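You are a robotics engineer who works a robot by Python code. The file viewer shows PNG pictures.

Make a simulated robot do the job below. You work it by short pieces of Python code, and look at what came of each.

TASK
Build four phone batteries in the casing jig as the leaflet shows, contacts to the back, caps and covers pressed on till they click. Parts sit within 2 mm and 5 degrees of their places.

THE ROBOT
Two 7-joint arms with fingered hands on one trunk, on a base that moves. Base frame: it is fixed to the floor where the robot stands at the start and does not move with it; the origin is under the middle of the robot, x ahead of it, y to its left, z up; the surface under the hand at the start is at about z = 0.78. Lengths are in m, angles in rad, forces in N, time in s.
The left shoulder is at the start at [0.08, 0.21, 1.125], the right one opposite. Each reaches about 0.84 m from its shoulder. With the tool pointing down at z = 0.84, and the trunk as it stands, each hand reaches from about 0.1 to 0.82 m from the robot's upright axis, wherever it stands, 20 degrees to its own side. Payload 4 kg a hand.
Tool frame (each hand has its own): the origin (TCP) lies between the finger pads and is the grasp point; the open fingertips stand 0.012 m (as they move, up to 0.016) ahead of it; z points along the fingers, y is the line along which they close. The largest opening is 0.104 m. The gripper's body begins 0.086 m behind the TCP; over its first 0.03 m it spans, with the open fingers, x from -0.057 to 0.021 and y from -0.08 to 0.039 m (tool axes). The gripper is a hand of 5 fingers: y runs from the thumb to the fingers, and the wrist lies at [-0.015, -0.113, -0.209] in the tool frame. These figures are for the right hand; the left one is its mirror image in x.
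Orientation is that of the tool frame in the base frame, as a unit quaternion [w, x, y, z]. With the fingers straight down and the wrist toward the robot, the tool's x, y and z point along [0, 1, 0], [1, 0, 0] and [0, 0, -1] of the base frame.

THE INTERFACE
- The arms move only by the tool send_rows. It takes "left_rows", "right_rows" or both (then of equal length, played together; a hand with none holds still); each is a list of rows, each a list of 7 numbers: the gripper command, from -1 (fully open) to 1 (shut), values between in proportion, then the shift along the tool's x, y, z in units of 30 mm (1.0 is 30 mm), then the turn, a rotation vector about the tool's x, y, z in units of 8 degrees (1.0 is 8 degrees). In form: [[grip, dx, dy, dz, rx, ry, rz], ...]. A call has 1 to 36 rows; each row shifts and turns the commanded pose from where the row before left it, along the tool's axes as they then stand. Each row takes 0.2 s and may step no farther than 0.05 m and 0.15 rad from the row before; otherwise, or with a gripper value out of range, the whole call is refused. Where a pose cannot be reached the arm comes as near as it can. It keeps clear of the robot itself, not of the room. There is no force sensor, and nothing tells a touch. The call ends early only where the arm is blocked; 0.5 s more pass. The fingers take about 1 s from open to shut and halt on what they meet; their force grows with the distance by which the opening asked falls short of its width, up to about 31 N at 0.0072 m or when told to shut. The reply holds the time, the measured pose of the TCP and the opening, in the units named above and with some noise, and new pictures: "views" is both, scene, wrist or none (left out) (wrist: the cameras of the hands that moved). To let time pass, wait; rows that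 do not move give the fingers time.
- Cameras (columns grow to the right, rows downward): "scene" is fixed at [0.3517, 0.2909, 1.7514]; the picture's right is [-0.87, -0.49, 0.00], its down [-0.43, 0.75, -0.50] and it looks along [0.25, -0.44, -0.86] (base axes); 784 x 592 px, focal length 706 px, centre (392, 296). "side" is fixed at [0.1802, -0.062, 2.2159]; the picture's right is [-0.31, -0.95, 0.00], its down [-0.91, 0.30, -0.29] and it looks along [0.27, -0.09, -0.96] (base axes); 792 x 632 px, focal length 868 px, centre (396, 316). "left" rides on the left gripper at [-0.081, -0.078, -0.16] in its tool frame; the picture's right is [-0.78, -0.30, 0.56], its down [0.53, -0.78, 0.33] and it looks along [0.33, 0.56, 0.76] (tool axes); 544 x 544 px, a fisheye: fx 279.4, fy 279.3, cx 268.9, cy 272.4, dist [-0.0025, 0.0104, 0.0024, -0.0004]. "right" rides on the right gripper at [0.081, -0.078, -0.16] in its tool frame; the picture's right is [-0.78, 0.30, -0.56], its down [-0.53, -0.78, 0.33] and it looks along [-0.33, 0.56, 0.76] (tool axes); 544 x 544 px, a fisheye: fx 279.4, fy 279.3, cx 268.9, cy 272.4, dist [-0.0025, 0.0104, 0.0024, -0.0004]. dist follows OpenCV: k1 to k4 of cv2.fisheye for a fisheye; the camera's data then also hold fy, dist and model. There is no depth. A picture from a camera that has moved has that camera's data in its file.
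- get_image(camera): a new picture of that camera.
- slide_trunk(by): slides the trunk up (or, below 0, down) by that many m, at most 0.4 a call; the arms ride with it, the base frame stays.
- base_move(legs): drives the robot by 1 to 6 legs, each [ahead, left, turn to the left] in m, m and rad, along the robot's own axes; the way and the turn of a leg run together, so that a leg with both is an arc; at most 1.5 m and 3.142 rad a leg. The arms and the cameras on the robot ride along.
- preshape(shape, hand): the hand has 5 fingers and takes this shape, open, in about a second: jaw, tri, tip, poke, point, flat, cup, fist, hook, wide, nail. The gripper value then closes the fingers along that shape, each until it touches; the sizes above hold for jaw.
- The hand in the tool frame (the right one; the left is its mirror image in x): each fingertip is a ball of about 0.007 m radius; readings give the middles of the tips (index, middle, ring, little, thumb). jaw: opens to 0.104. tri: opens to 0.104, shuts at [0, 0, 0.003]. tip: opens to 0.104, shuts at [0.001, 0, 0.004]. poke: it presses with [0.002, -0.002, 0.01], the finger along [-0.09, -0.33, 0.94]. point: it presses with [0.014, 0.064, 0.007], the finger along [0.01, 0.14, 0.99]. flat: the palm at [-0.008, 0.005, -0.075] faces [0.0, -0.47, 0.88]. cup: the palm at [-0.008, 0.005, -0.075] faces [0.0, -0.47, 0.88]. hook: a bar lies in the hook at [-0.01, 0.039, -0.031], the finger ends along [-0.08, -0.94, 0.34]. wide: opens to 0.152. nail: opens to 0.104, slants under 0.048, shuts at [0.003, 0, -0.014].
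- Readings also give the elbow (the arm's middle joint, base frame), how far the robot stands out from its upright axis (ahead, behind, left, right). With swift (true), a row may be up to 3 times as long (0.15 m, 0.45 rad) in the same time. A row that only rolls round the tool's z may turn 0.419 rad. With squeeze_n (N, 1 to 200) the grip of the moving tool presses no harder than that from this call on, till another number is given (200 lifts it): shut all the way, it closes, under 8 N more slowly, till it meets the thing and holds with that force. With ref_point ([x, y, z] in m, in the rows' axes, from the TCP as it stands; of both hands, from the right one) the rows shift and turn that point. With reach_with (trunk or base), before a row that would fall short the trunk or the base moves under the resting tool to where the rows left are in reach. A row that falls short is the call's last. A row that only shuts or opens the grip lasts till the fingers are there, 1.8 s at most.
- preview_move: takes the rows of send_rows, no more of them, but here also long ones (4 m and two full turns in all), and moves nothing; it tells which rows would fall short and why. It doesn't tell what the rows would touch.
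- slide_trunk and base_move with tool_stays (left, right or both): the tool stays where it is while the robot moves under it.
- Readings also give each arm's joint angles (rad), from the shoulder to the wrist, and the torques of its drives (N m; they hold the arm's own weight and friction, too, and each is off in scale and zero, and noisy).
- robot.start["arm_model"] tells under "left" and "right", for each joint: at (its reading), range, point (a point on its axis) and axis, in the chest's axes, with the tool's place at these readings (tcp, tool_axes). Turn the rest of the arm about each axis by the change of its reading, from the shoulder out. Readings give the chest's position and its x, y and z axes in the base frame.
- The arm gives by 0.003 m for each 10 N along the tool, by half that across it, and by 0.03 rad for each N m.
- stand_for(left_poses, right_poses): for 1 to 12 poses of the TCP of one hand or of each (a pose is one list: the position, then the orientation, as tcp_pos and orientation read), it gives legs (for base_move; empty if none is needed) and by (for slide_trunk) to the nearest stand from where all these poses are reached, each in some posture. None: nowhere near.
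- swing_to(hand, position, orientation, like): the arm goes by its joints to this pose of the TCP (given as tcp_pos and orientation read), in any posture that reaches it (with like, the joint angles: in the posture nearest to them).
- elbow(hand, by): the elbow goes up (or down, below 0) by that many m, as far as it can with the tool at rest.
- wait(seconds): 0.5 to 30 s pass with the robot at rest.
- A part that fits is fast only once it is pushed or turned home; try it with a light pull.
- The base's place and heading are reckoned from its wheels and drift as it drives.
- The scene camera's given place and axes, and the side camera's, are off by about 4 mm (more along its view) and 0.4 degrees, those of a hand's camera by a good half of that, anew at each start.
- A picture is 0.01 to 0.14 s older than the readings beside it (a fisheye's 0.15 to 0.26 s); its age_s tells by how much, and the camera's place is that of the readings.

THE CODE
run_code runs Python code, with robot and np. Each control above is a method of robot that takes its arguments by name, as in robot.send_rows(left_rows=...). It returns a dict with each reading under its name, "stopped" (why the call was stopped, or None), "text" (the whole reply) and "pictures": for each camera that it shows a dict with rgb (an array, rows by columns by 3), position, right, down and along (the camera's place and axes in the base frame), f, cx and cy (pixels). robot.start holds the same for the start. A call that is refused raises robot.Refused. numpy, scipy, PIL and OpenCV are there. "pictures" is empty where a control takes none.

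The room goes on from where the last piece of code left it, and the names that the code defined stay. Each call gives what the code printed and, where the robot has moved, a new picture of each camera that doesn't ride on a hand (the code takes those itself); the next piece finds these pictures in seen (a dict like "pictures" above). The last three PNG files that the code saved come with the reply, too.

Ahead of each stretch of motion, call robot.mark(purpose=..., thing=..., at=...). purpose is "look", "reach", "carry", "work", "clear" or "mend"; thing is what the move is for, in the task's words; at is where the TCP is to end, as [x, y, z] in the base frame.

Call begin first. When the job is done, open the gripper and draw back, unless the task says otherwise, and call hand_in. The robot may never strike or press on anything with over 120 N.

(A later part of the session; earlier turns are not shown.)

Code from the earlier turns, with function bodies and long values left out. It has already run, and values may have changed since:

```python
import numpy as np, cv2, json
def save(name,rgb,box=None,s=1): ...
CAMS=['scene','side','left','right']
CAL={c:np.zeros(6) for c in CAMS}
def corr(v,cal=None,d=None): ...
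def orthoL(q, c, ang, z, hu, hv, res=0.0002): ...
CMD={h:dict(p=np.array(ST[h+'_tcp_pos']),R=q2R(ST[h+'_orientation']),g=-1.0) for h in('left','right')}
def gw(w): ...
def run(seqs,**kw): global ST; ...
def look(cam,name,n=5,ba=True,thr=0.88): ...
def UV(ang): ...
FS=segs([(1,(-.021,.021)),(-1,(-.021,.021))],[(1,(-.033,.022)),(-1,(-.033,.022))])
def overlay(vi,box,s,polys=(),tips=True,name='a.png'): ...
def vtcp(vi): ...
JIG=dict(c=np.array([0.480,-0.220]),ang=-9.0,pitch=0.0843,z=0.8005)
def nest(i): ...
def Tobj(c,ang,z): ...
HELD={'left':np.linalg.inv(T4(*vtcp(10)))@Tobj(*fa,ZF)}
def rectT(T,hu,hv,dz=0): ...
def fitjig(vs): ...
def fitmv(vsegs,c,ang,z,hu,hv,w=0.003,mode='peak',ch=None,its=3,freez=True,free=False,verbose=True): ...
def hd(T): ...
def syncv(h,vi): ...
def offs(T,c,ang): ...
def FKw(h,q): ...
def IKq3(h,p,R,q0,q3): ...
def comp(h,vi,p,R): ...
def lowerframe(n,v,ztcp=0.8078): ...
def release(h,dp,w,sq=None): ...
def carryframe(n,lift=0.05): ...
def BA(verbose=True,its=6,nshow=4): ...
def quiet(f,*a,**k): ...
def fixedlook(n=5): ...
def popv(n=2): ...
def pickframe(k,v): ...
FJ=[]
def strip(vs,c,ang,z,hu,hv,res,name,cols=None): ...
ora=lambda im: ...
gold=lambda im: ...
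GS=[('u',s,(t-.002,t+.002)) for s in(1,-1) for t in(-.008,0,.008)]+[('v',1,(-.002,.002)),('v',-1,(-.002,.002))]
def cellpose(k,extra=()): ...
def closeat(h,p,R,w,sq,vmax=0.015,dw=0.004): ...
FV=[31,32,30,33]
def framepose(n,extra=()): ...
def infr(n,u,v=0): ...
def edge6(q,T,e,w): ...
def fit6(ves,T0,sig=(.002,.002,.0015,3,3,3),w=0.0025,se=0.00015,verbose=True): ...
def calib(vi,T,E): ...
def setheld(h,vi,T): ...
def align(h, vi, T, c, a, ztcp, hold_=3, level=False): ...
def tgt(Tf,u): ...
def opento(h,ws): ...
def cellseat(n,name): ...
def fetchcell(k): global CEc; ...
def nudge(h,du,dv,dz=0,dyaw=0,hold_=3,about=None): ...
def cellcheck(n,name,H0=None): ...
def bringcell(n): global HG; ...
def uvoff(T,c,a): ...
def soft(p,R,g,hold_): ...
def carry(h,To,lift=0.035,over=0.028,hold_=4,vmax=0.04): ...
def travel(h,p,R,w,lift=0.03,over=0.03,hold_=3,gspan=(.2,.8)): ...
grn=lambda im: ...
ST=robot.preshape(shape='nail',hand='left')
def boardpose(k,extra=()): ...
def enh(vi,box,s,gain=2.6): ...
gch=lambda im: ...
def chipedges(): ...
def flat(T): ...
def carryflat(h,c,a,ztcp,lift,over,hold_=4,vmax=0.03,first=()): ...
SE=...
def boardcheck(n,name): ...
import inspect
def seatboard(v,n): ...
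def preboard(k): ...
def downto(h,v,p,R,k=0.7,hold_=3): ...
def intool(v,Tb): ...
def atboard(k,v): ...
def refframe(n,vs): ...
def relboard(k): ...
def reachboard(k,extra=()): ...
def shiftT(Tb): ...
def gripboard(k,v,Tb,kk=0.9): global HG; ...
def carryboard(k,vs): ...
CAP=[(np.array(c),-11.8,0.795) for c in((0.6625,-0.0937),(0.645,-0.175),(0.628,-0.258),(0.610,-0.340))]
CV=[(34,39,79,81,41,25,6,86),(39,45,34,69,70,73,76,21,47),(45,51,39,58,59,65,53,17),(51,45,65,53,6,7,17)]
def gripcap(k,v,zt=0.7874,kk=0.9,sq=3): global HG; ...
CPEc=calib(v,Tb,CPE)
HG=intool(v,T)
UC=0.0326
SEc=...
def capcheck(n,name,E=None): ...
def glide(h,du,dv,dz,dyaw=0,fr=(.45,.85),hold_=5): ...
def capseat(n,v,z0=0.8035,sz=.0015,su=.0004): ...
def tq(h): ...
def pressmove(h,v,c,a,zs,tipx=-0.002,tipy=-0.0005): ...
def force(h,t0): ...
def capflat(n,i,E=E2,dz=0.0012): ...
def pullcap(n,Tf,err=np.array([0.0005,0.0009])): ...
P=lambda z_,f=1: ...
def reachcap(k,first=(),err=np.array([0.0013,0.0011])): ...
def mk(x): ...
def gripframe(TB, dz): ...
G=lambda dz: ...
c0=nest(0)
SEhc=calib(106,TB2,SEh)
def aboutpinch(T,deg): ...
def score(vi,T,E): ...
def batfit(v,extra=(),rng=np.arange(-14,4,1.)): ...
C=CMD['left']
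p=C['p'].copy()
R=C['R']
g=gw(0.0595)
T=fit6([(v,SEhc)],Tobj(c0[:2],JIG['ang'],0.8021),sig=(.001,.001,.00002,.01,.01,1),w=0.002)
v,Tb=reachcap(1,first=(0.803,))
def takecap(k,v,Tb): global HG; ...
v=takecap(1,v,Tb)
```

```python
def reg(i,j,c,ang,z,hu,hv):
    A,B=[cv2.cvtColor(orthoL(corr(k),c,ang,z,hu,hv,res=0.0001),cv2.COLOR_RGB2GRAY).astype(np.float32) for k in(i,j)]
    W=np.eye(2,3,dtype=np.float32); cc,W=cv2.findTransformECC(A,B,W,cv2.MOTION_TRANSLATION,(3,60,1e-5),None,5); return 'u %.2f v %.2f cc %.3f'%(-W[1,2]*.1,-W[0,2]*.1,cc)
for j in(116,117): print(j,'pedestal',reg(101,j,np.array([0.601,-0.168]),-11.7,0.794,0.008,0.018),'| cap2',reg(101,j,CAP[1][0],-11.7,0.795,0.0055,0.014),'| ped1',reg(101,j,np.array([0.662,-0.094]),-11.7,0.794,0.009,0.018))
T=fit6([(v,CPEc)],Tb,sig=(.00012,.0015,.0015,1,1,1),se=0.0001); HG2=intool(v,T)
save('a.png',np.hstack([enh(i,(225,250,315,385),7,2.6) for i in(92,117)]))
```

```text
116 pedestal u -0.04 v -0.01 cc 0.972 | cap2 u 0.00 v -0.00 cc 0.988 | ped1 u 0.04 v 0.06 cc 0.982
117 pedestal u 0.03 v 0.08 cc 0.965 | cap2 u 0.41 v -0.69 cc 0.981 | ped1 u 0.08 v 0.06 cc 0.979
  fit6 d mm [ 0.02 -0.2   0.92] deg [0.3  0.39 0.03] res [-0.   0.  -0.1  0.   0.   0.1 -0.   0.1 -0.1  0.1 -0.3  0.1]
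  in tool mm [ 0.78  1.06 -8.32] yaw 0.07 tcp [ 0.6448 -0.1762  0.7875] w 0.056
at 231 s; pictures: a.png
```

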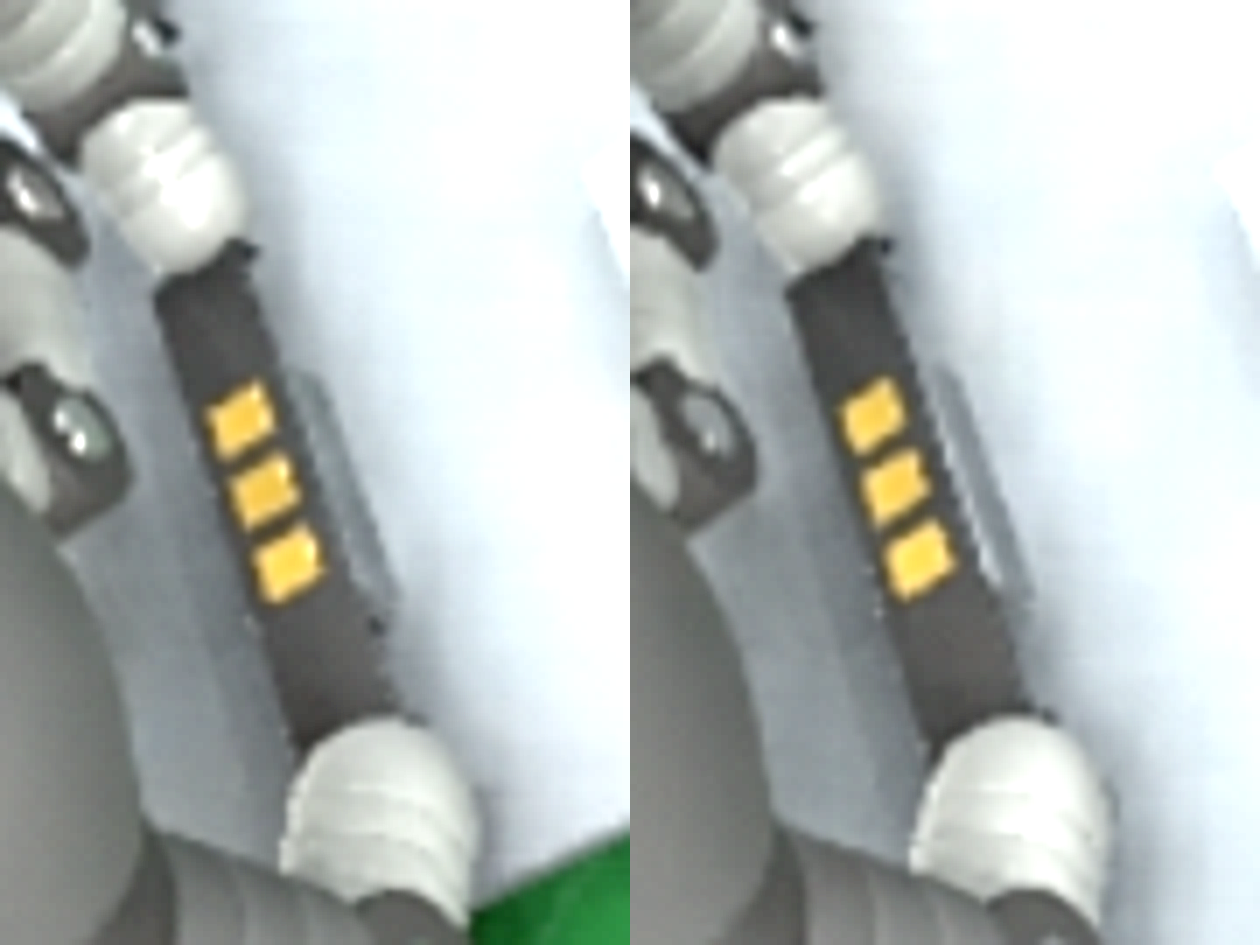

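```python
for k in range(4):
    print(CAP[k]); fitmv([(i,GS) for i in CV[k]],*CAP[k],0.0033,0.0105,w=0.0025,mode='bright',ch=gold,its=4)
for i in(92,96,99,101): print(i,vtcp(i)[0].round(4))
```

```text
(array([ 0.66215082, -0.09363156]), np.float64(-11.665935365625991), np.float64(0.7949161415011593))
fit [ 0.6622 -0.0937] -11.58 z 0.7957 h 3.3 10.5 n 64 mad 0.25 out 11
(array([ 0.64535977, -0.17716842]), np.float64(-11.579156868854), np.float64(0.7948512894610007))
fit [ 0.6451 -0.1767] -11.52 z 0.7957 h 3.3 10.5 n 72 mad 0.28 out 18
(array([ 0.62766444, -0.25985033]), np.float64(-11.507191069914272), np.float64(0.7951200144027852))
fit [ 0.6278 -0.2599] -11.84 z 0.796 h 3.3 10.5 n 64 mad 0.26 out 12
(array([ 0.61029886, -0.3432014 ]), np.float64(-11.638937665013431), np.float64(0.7949697294561826))
fit [ 0.6104 -0.3433] -12.09 z 0.7957 h 3.3 10.5 n 56 mad 0.29 out 12
92 [ 0.6614 -0.0929  0.7876]
96 [ 0.5317 -0.0994  0.7972]
99 [ 0.5343 -0.1013  0.7956]
101 [ 0.6451 -0.1765  0.7928]
at 231 s; pictures: none, as the robot has not moved
```

```python
src=inspect.getsource(BA).replace("gc[s]-=w*cal[k]","gc[s]-=w*(cal[k]-CAL0[c])").replace("'left':[.003]*3+[.002]*3","'left':[1e-6]*6")
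CAL0={c:np.zeros(6) for c in CAMS}; CAL0['left']=CAL['left'].copy(); BAsrc=src; exec(src,globals())
for k in range(4):
    r_=quiet(fitmv,[(i,GS) for i in CV[k]],*CAP[k],0.0033,0.0105,w=0.0025,mode='bright',ch=gold,its=4); CAP[k]=(r_[0],-11.62,0.79575)
Tq=fit6([(i,SE) for i in(79,81,83,84,101,105,116)],Tobj(*FJ[1]),sig=(.001,.001,.002,.01,.01,.5),verbose=False); print('rim',Tq[:3,3].round(4))
for n in range(4): FJ[n]=(FJ[n][0],FJ[n][1],0.8029)
J0=dict(JIG); fitjig([81,86,101,105,116])
for n,vs_ in((0,(115,116,117)),(1,(101,105,116,117))):
    Tq=fit6([(i,SEc[:8]) for i in vs_],Tobj(*FJ[n]),sig=(.001,.001,.00002,.01,.01,.5),verbose=False); FJ[n]=(Tq[:2,3].copy(),hd(Tq),0.8029); offs(Tq,nest(n)[:2],JIG['ang'])
Tb=fit6([(116,CPEc),(101,CPEc)],Tobj(*CAP[1]),sig=(.001,.001,.00005,.02,.02,.1),se=0.0001)
T=fit6([(117,CPEc)],Tb,sig=(.00012,.0015,.0015,1,1,1),se=0.0001); HG=intool(117,T); HELD['left']=HG
Tb0=fit6([(91,CPEc)],Tobj(*CAP[0]),sig=(.001,.001,.00005,.02,.02,.1),se=0.0001); intool(92,fit6([(92,CPEc)],Tb0,sig=(.00012,.0015,.0015,1,1,1),se=0.0001))
```

```text
rim [ 0.4873 -0.1798  0.8021]
{'c': array([ 0.48111744, -0.22177077]), 'ang': np.float64(-9.156769097302142), 'pitch': np.float64(0.08514699402989508), 'z': np.float64(0.8026301193439489)} dims [-0.24 -0.43  0.29 -0.29]
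101 1 [0.05 0.09] [0. 0.]
105 4 [ 0.   -0.01] [0.03 0.14]
  off u,v mm -0.37 -0.54 deg -0.03 z 0.8029 tilt [-0. -0.]
  off u,v mm -0.09 0.58 deg -0.08 z 0.8029 tilt [0. 0.]
  fit6 d mm [-0.07  0.02 -0.  ] deg [-0.    0.    0.07] res [-0.1  0.   0.   0.   0.   0.1  0.2 -0.1 -0.2  0.4 -0.1 -0.1  0.   0.1 -0.  -0.1  0.   0.1 -0.1 -0.  -0.1  0.   0.1  0. ]
  fit6 d mm [ 0.03 -0.24  0.76] deg [0.6  0.44 0.21] res [-0.   0.  -0.1 -0.   0.   0.  -0.   0.1 -0.1  0.1 -0.2  0.1]
  in tool mm [ 0.36  0.67 -9.05] yaw 0.27 tcp [ 0.6448 -0.1762  0.7875] w 0.056
  fit6 d mm [0.1  0.16 0.  ] deg [-0. -0. -0.] res [ 0.  0.  0. -0. -0.  0. -0.  0. -0. -0. -0. -0.]
  fit6 d mm [-0.01 -0.4  -0.14] deg [-0.97  0.49  0.15] res [-0.2  0.2  0.1 -0.1 -0.   0.1 -0.   0.1 -0.3  0.  -0.2  0.3]
  in tool mm [ 1.07  0.85 -8.01] yaw 0.28 tcp [ 0.6614 -0.0929  0.7876] w 0.056
at 231 s; pictures: none, as the robot has not moved
```

```python
JIG.update(J0); print(FV)
vs=fixedlook()
c1=infr(0,UC)
ims=[orthoL(corr(i),c1[0],c1[1],0.8035,0.012,0.034,res=0.0002) for i in(115,116,117,vs[0],vs[1])]; save('a.png',np.hstack(ims))
for vv in((115,116),(115,117),(115,116,117)):
    fitmv([(i,GS) for i in vv],c1[0],c1[1],0.8035,0.0033,0.0105,w=0.002,mode='bright',ch=gold,its=4)
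fitmv([(i,GS) for i in (99,100,vs[0],vs[1])],c1[0],c1[1],0.8035,0.0033,0.0105,w=0.002,mode='bright',ch=gold,its=4,freez=False)
for n in(1,2): fitmv([(i,FS) for i in FV],*FJ[n],.0375,.025,w=0.002)
```

```text
[31, 32, 30, 33]
fit [ 0.5329 -0.1013] -9.19 z 0.804 h 3.3 10.5 n 16 mad 0.13 out 2
fit [ 0.533  -0.1012] -9.16 z 0.8039 h 3.3 10.5 n 16 mad 0.15 out 2
fit [ 0.5329 -0.1012] -9.43 z 0.804 h 3.3 10.5 n 24 mad 0.19 out 2
fit [ 0.5326 -0.1014] -9.14 z 0.8035 h 3.3 10.5 n 32 mad 0.17 out 6
fit [ 0.4875 -0.1802] -8.99 z 0.8029 h 37.5 25.0 n 36 mad 0.1 out 2
fit [ 0.474  -0.2638] -8.77 z 0.8029 h 37.5 25.0 n 40 mad 0.2 out 1
at 231 s; pictures: a.png
```

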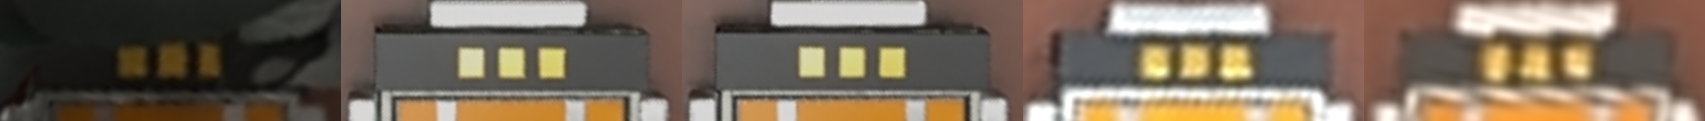

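```python
JIG['z']+=0.0008
def carrycap(k,vs,err=np.array([0.0006,0.0006])):
    if vs: refframe(k,vs)
    c,a,z=infr(k,UC); robot.mark(purpose='carry',thing='cap %d'%(k+1),at=[float(c[0]),float(c[1]),0.797])
    carryflat('left',c-err,a,0.8015,0.032,0.022,hold_=7,first=(0.0012,0.003,0.005))
    return capcheck(k,'hovCap%d'%(k+1))
v,T,Tf=carrycap(1,())
```

```text
left t 235.4 p [ 0.5201 -0.1842  0.8018] yaw -99.69 err mm [0.9 0.1 0.3] deg [-0.08  0.06 -0.19] w 0.0554 stop None
120 hovCap2 67 0.09 [ 0.2 -0.8 -1.2  1.3 -0.7  0.4]
  fit6 d mm [ 0.04 -0.11 -0.02] deg [-0.54  2.81  0.24] res [-0.1  0.   0.   0.  -0.1  0.   0.1  0.1 -0.4 -0.  -0.1  0.1]
  fit6 d mm [-0.81 -0.42 -0.02] deg [0.   0.   0.04] res [-0.1 -0.1 -0.1 -0.1 -0.1 -0.   0.   0.   0.1  0.2  0.1]
  off u,v mm -0.02 -0.61 deg 0.08 z 0.8101 tilt [ 3.2 -0.4]
  tcp [ 0.5188 -0.1844  0.8011] cmd [ 0.5192 -0.1843  0.8015] w 0.0554
at 235 s; pictures: scene, side, a.png, b.png
```

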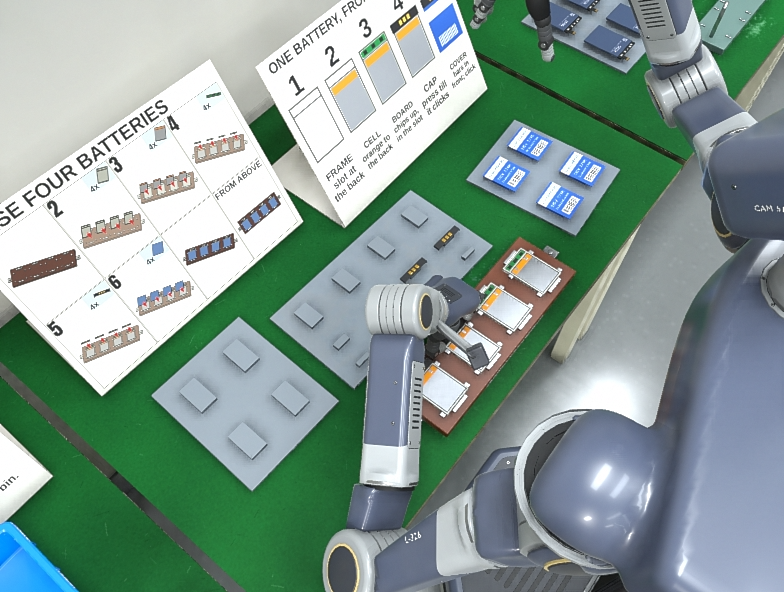

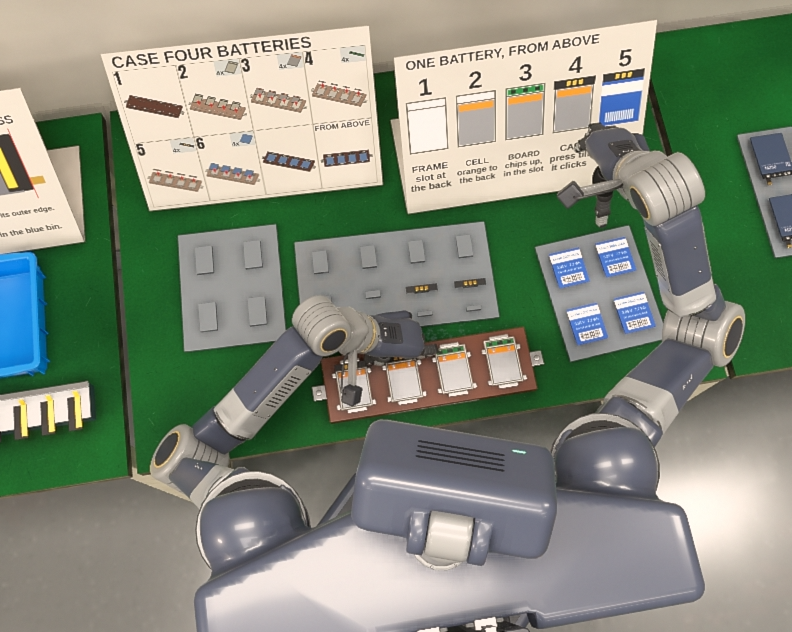

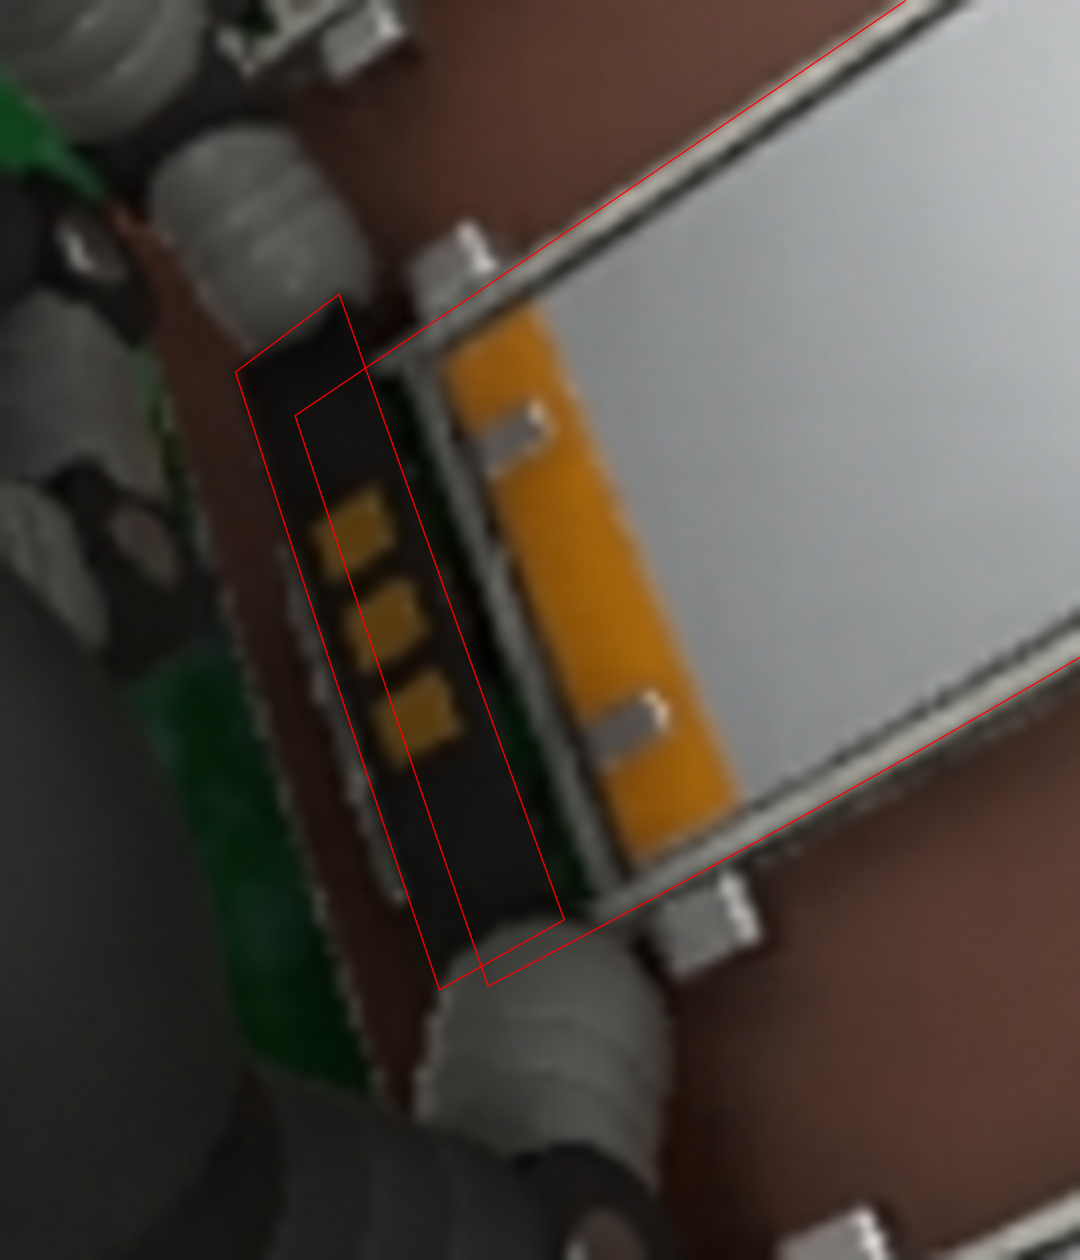

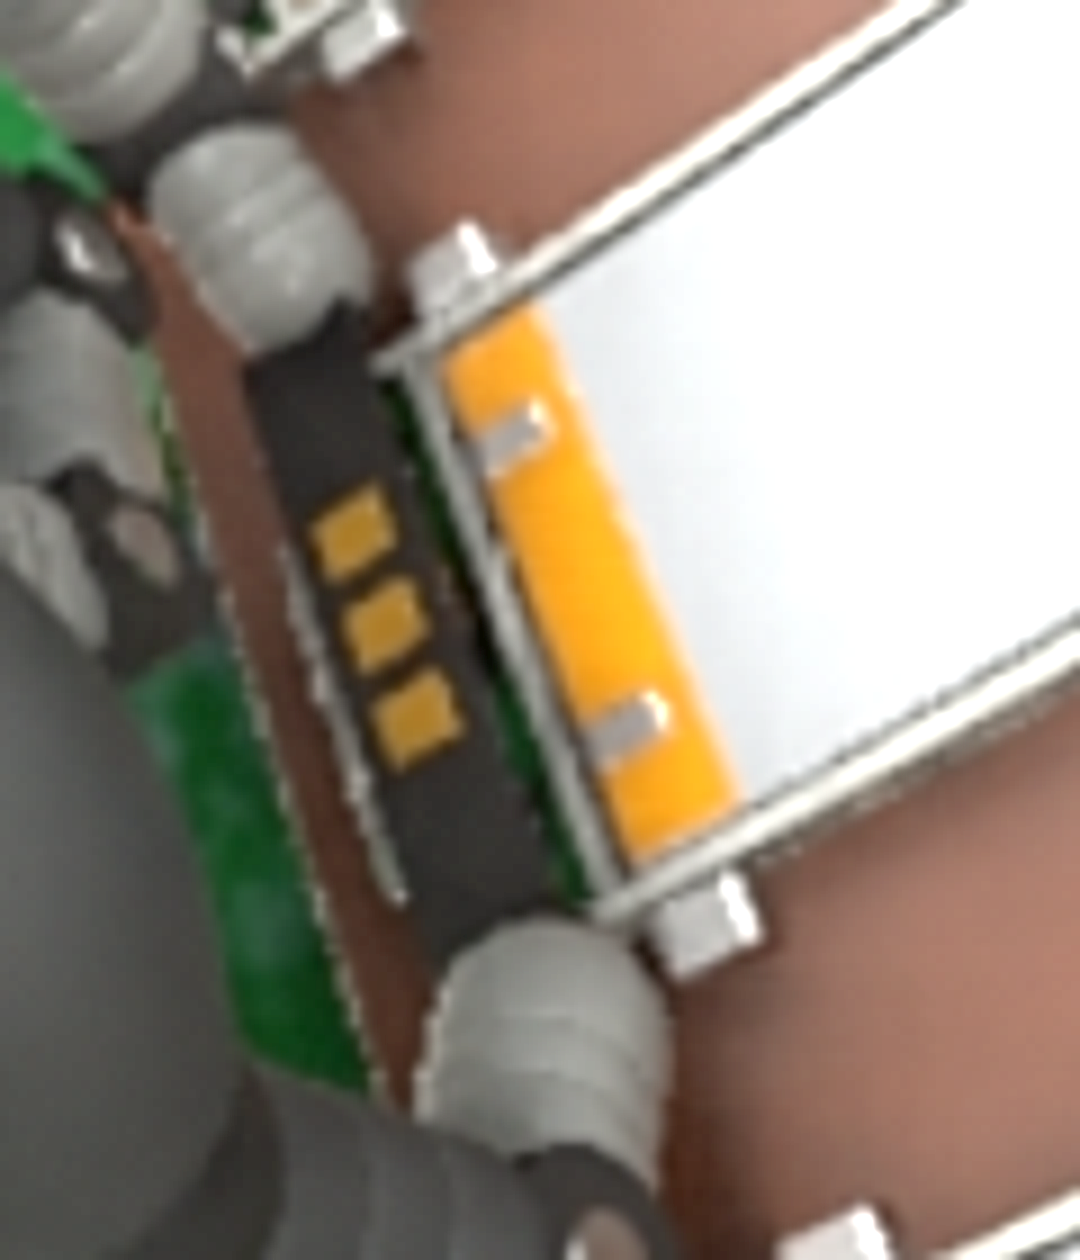

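```python
FJ[1]=(Tf[:2,3].copy(),hd(Tf),FJ[1][2])
glide('left',0,0.0005,-0.002,0)
v,T,Tf=capcheck(1,'lowCap2')
```

```text
left t 236.7 p [ 0.5204 -0.1842  0.7993] yaw -99.71 err mm [ 1.1 -0.4 -0.2] deg [-0.14  0.13 -0.2 ] w 0.0554 stop None
121 lowCap2 66 0.1 [-1.  -1.1 -0.5  0.9 -0.9 -0.3]
  fit6 d mm [ 0.   -0.06  0.14] deg [-1.02  2.56 -0.09] res [-0.1  0.1  0.  -0.  -0.   0.1  0.   0.  -0.1 -0.1  0.   0.1]
  fit6 d mm [-0.01  0.1  -0.02] deg [ 0.    0.   -0.07] res [-0.1 -0.  -0.2 -0.1 -0.  -0.   0.1  0.1  0.   0.2  0.1]
  off u,v mm 0.41 -0.26 deg -0.19 z 0.8085 tilt [3.04 0.12]
  tcp [ 0.5193 -0.1842  0.7993] cmd [ 0.5193 -0.1838  0.7995] w 0.0554
at 237 s; pictures: scene, side, a.png, b.png
```

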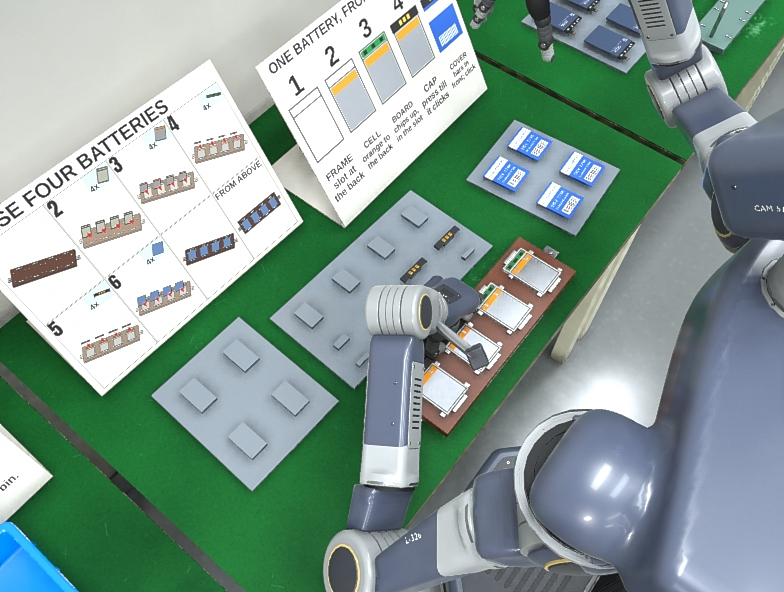

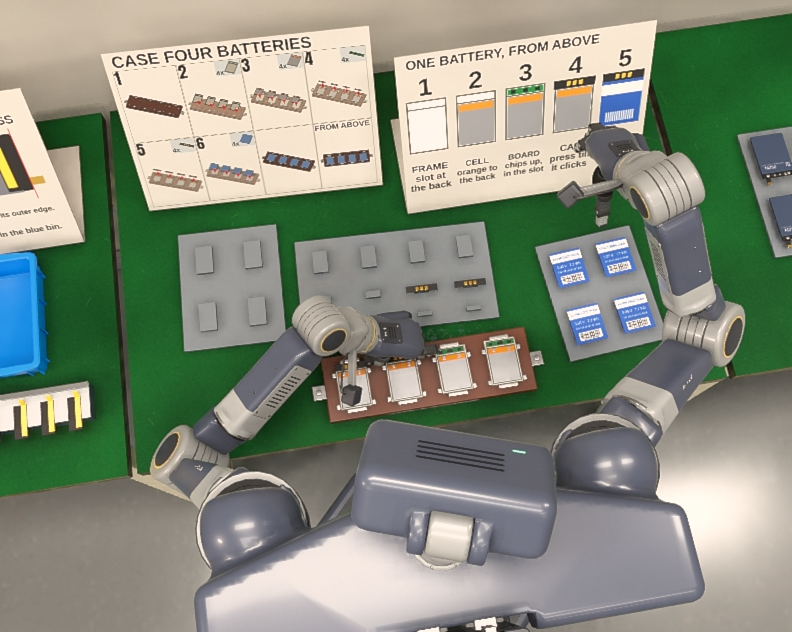

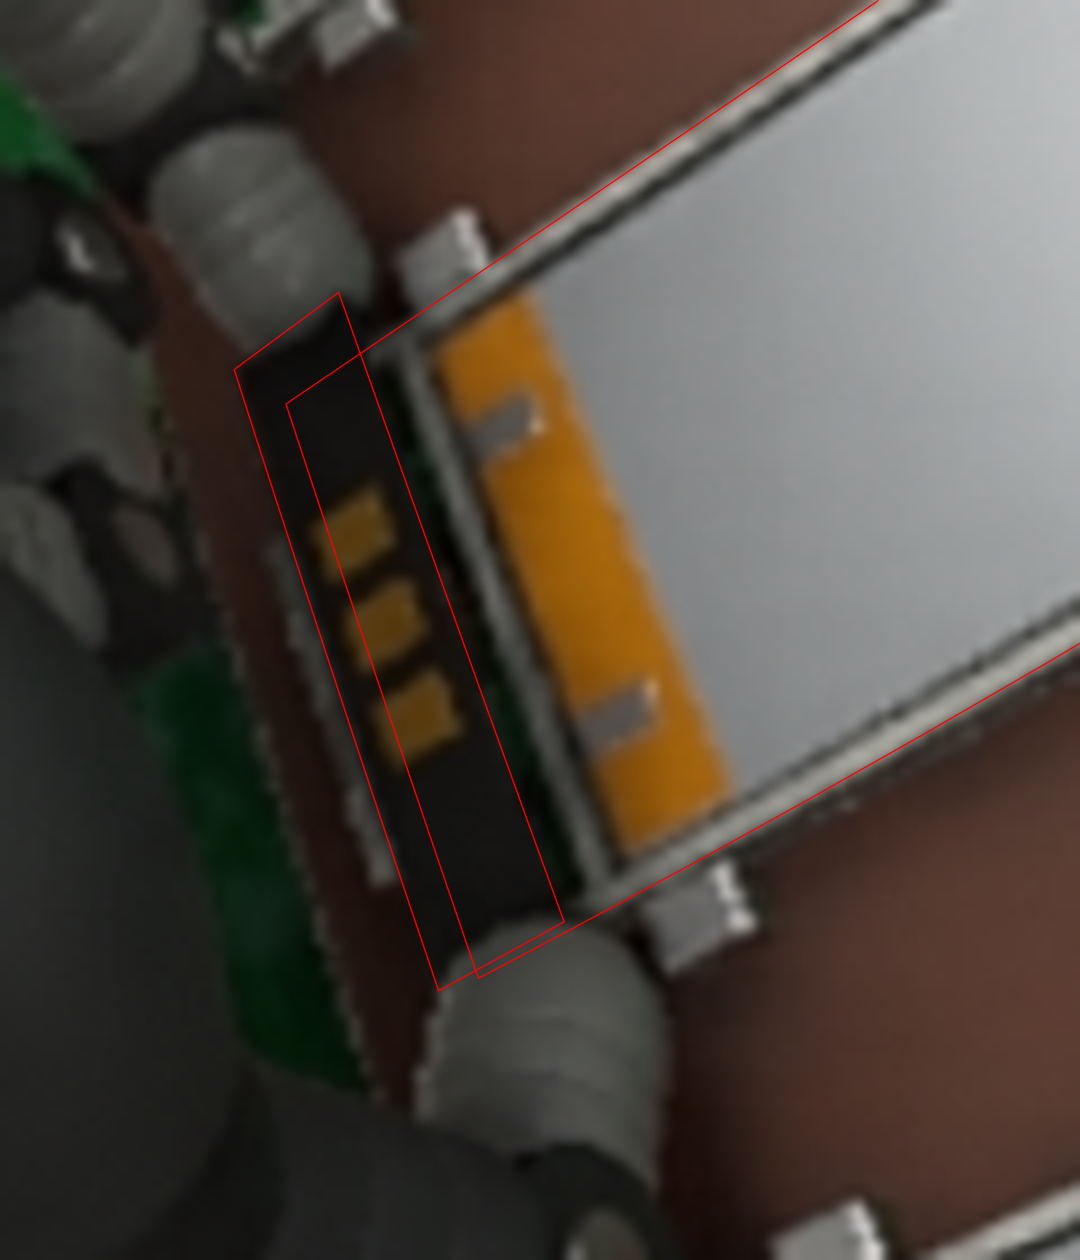

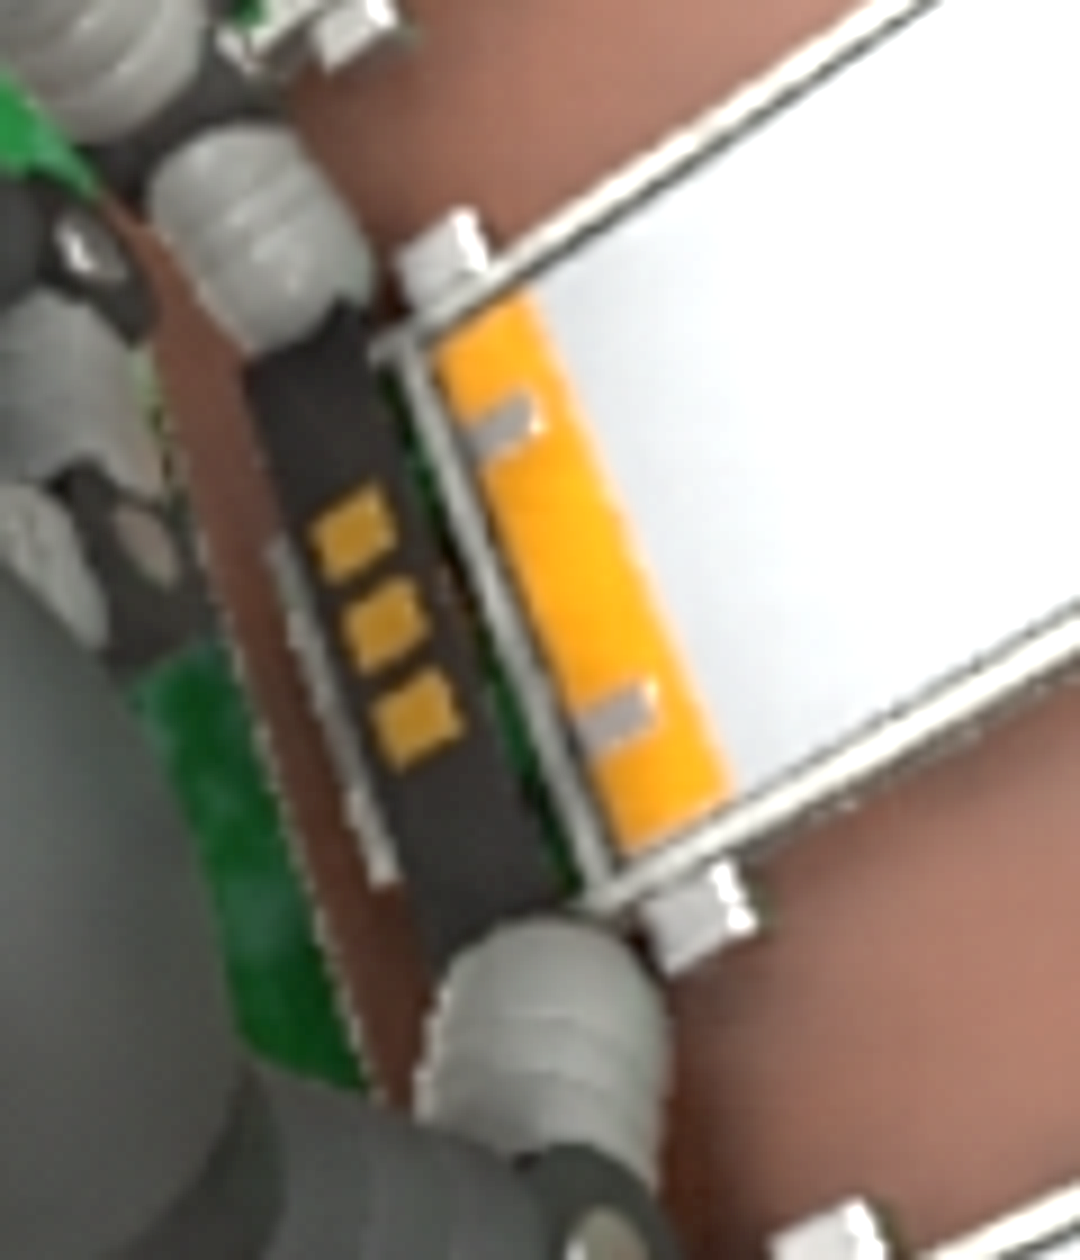

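```python
glide('left',-0.0003,0.0002,-0.0030,0,fr=(.4,))
v,T,Tf=capcheck(1,'inCap2',SEc[:8]); print(ST['left_fingertips'])
```

```text
left t 238.0 p [ 0.5192 -0.1844  0.7963] yaw -99.67 err mm [ 0.2 -0.9 -0.2] deg [-0.2   0.   -0.17] w 0.0551 stop None
122 inCap2 61 0.08 [-0.2  1.1 -0.7 -0.1  0.   0.4]
  fit6 d mm [-0.04 -0.11  0.25] deg [-0.83  2.11 -0.25] res [-0.  -0.   0.  -0.   0.1 -0.  -0.   0.1 -0.1 -0.  -0.1  0.1]
  fit6 d mm [ 0.33  0.1  -0.01] deg [ 0.   -0.    0.01] res [-0.1 -0.1 -0.1  0.1  0.1  0.1  0.  -0. ]
  off u,v mm -0.04 -0.73 deg -0.45 z 0.8052 tilt [2.55 0.01]
  tcp [ 0.5192 -0.1845  0.7959] cmd [ 0.519  -0.1835  0.7965] w 0.0551
[[0.0, 0.033, -0.0084], [0.0079, -0.0036, -0.0533], [0.0249, -0.007, -0.0602], [0.0365, -0.0064, -0.066], [-0.0012, -0.035, -0.0085]]
at 238 s; pictures: scene, side, a.png, b.png
```

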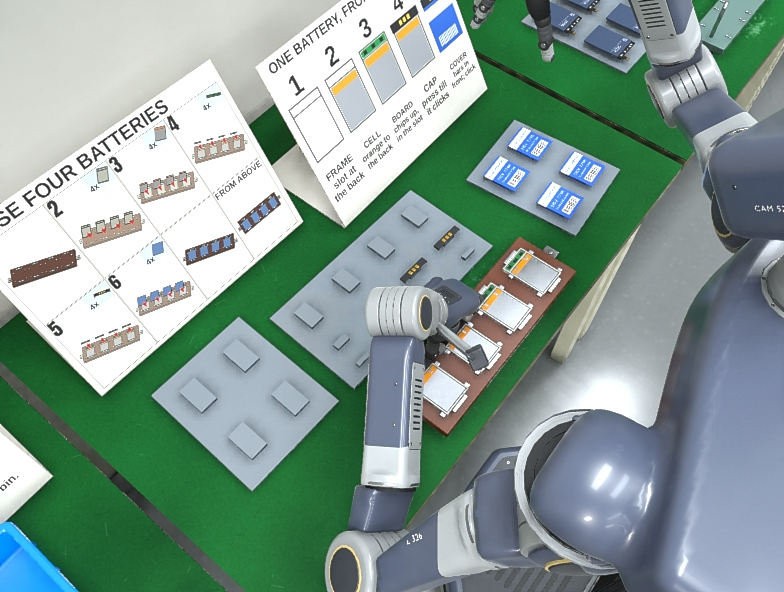

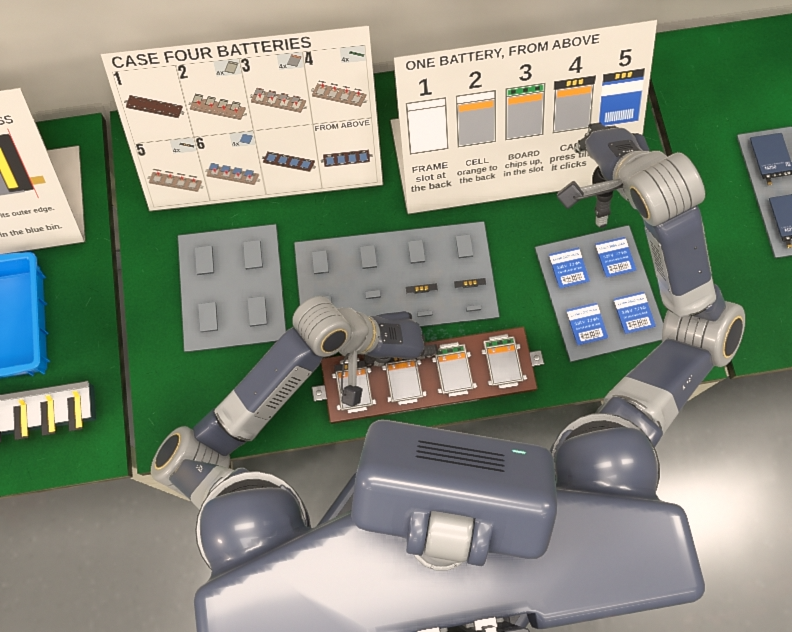

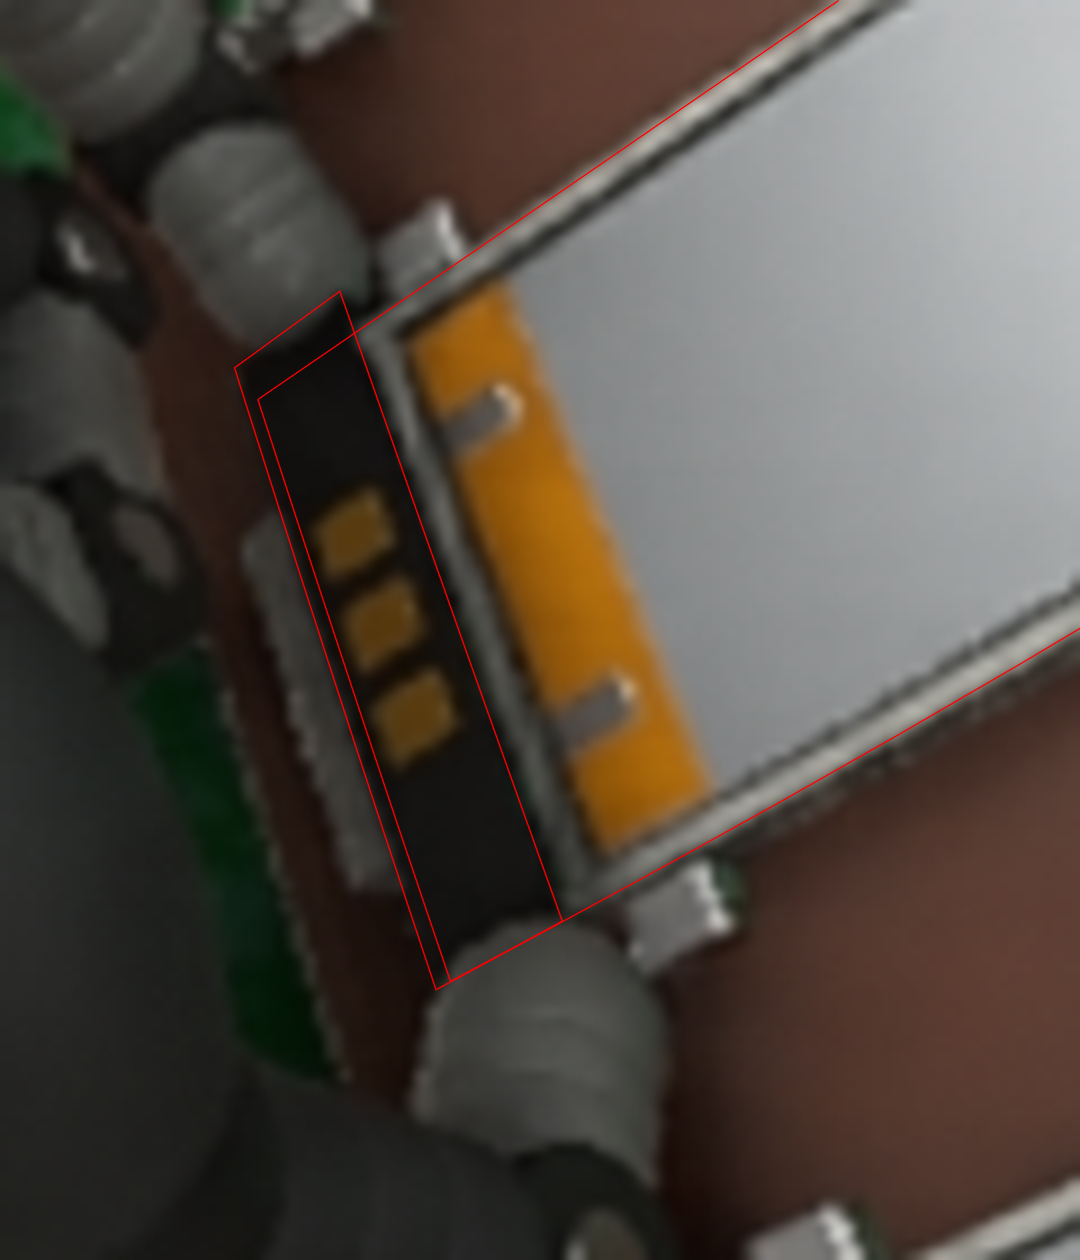

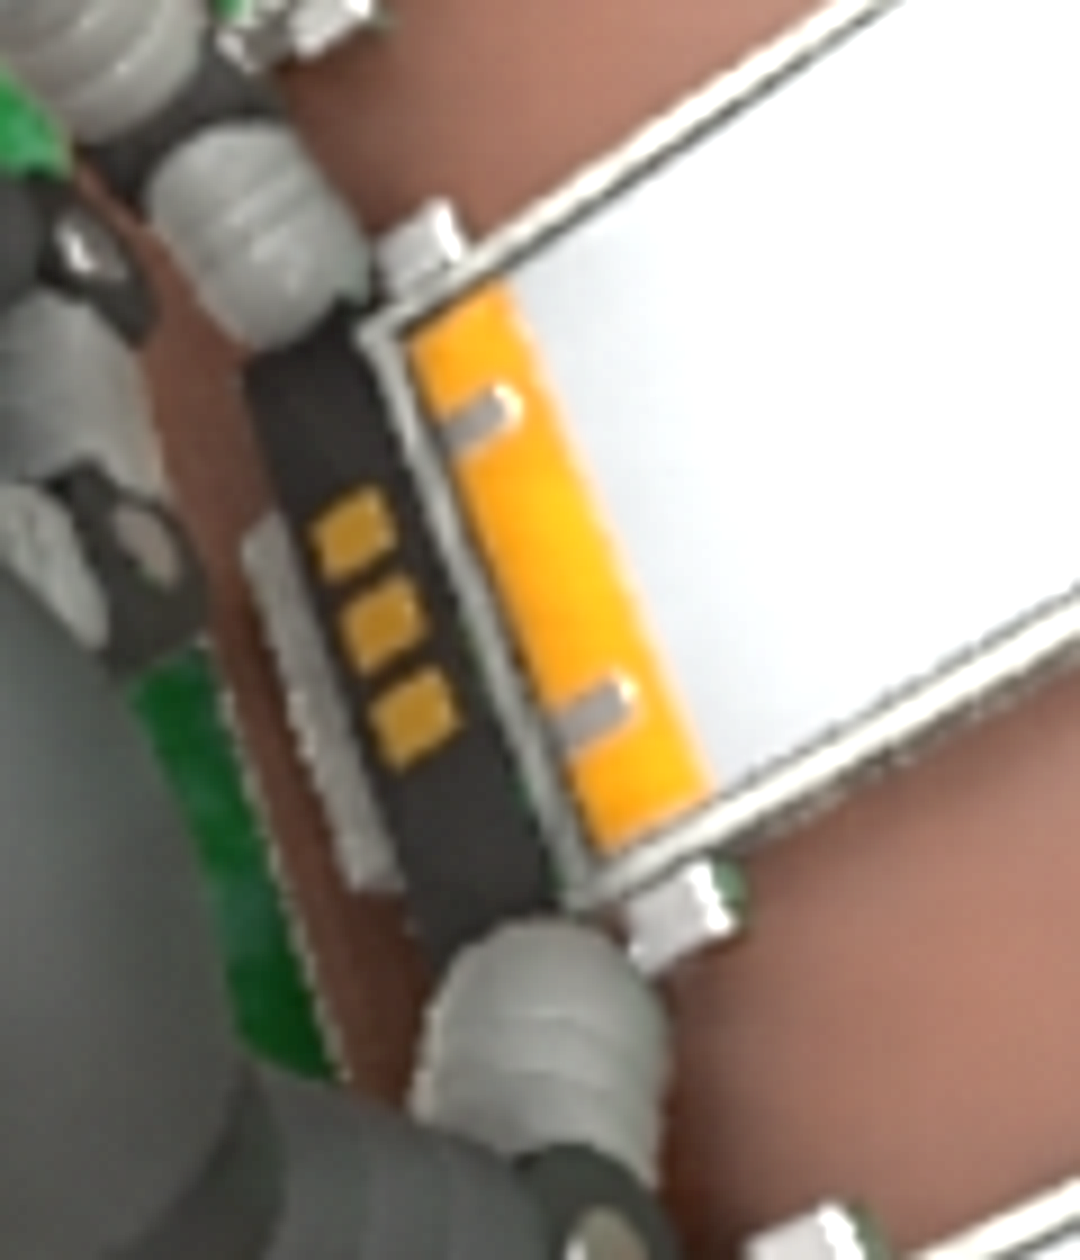

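```python
def relcap(k,Tf):
    FJ[k]=(Tf[:2,3].copy(),hd(Tf),FJ[k][2]); c=CMD['left']; p=c['p'].copy(); R=c['R']; g=gw(0.0595); U,V=UV(JIG['ang']); d=0.0026*U-0.0008*V
    robot.mark(purpose='clear',thing='cap %d'%(k+1),at=[float(p[0]),float(p[1]),0.81])
    Z=lambda z_,f=0:np.r_[(p+d*f)[:2],z_]; z0=p[2]
    run({'left':[(p,R,g),(Z(z0+.0012),R,g),(Z(z0+.0028),R,g),(Z(z0+.005),R,g),(Z(0.805),R,g),(Z(0.809),R,g),(Z(0.811,.3),R,gw(.055)),(Z(0.811,.7),R,gw(.045)),(Z(0.808,1),R,gw(.035)),(Z(0.805,1),R,gw(.03))]+[(Z(0.8025,1),R,gw(.03))]*4},squeeze_n=200)
    v=look('left','relCap%d'%(k+1)); T,Tf=capseat(k,v,z0=0.8048); capflat(k,v); return v,T,Tf
def presscap(k,v,Tf,zend=0.7855):
    t0=tq('left'); c_,a_=tgt(Tf,UC); robot.mark(purpose='work',thing='cap %d'%(k+1),at=[float(c_[0]),float(c_[1]),0.796])
    pressmove('left',v,c_,a_,(0.801,0.799,0.7965,0.794,0.7915,0.789,0.787,zend,zend,zend,zend))
    v=look('left','prsCap%d'%(k+1)); T,Tf=capseat(k,v,z0=0.8041); force('left',t0); capflat(k,v); FJ[k]=(Tf[:2,3].copy(),hd(Tf),FJ[k][2]); return v,T,Tf
v,T,Tf=relcap(1,Tf)
```

```text
left t 241.6 p [ 0.522  -0.1836  0.803 ] yaw -99.71 err mm [0.5 1.1 0.5] deg [-0.24  0.12 -0.21] w 0.0296 stop None
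123 relCap2 67 0.11 [-2.3  0.3 -0.8  0.  -0.4  0.8]
  fit6 d mm [-0.24 -0.15 -0.  ] deg [ 0.   -0.   -0.03] res [-0.  -0.1 -0.1  0.1 -0.   0.   0.  -0. ]
  fit6 d mm [-0.31 -0.27  0.17] deg [0.35 0.38 0.28] res [-1.  -0.   0.1  0.   0.  -0.  -0.   0.1 -1.2  0.1 -0.1  0. ]
  off u,v mm -0.31 -0.27 deg 0.28 z 0.805 tilt [ 0.32 -0.41]
  tcp [ 0.5222 -0.184   0.8024] cmd [ 0.5215 -0.1847  0.8025] w 0.0296 [-0.0023, 0.0213, -0.0136] [-0.0022, -0.022, -0.0158]
  off u,v mm 0.12 -0.74 deg 0.02 z 0.8041 tilt [-0. -0.]
at 242 s; pictures: scene, side, a.png, b.png
```

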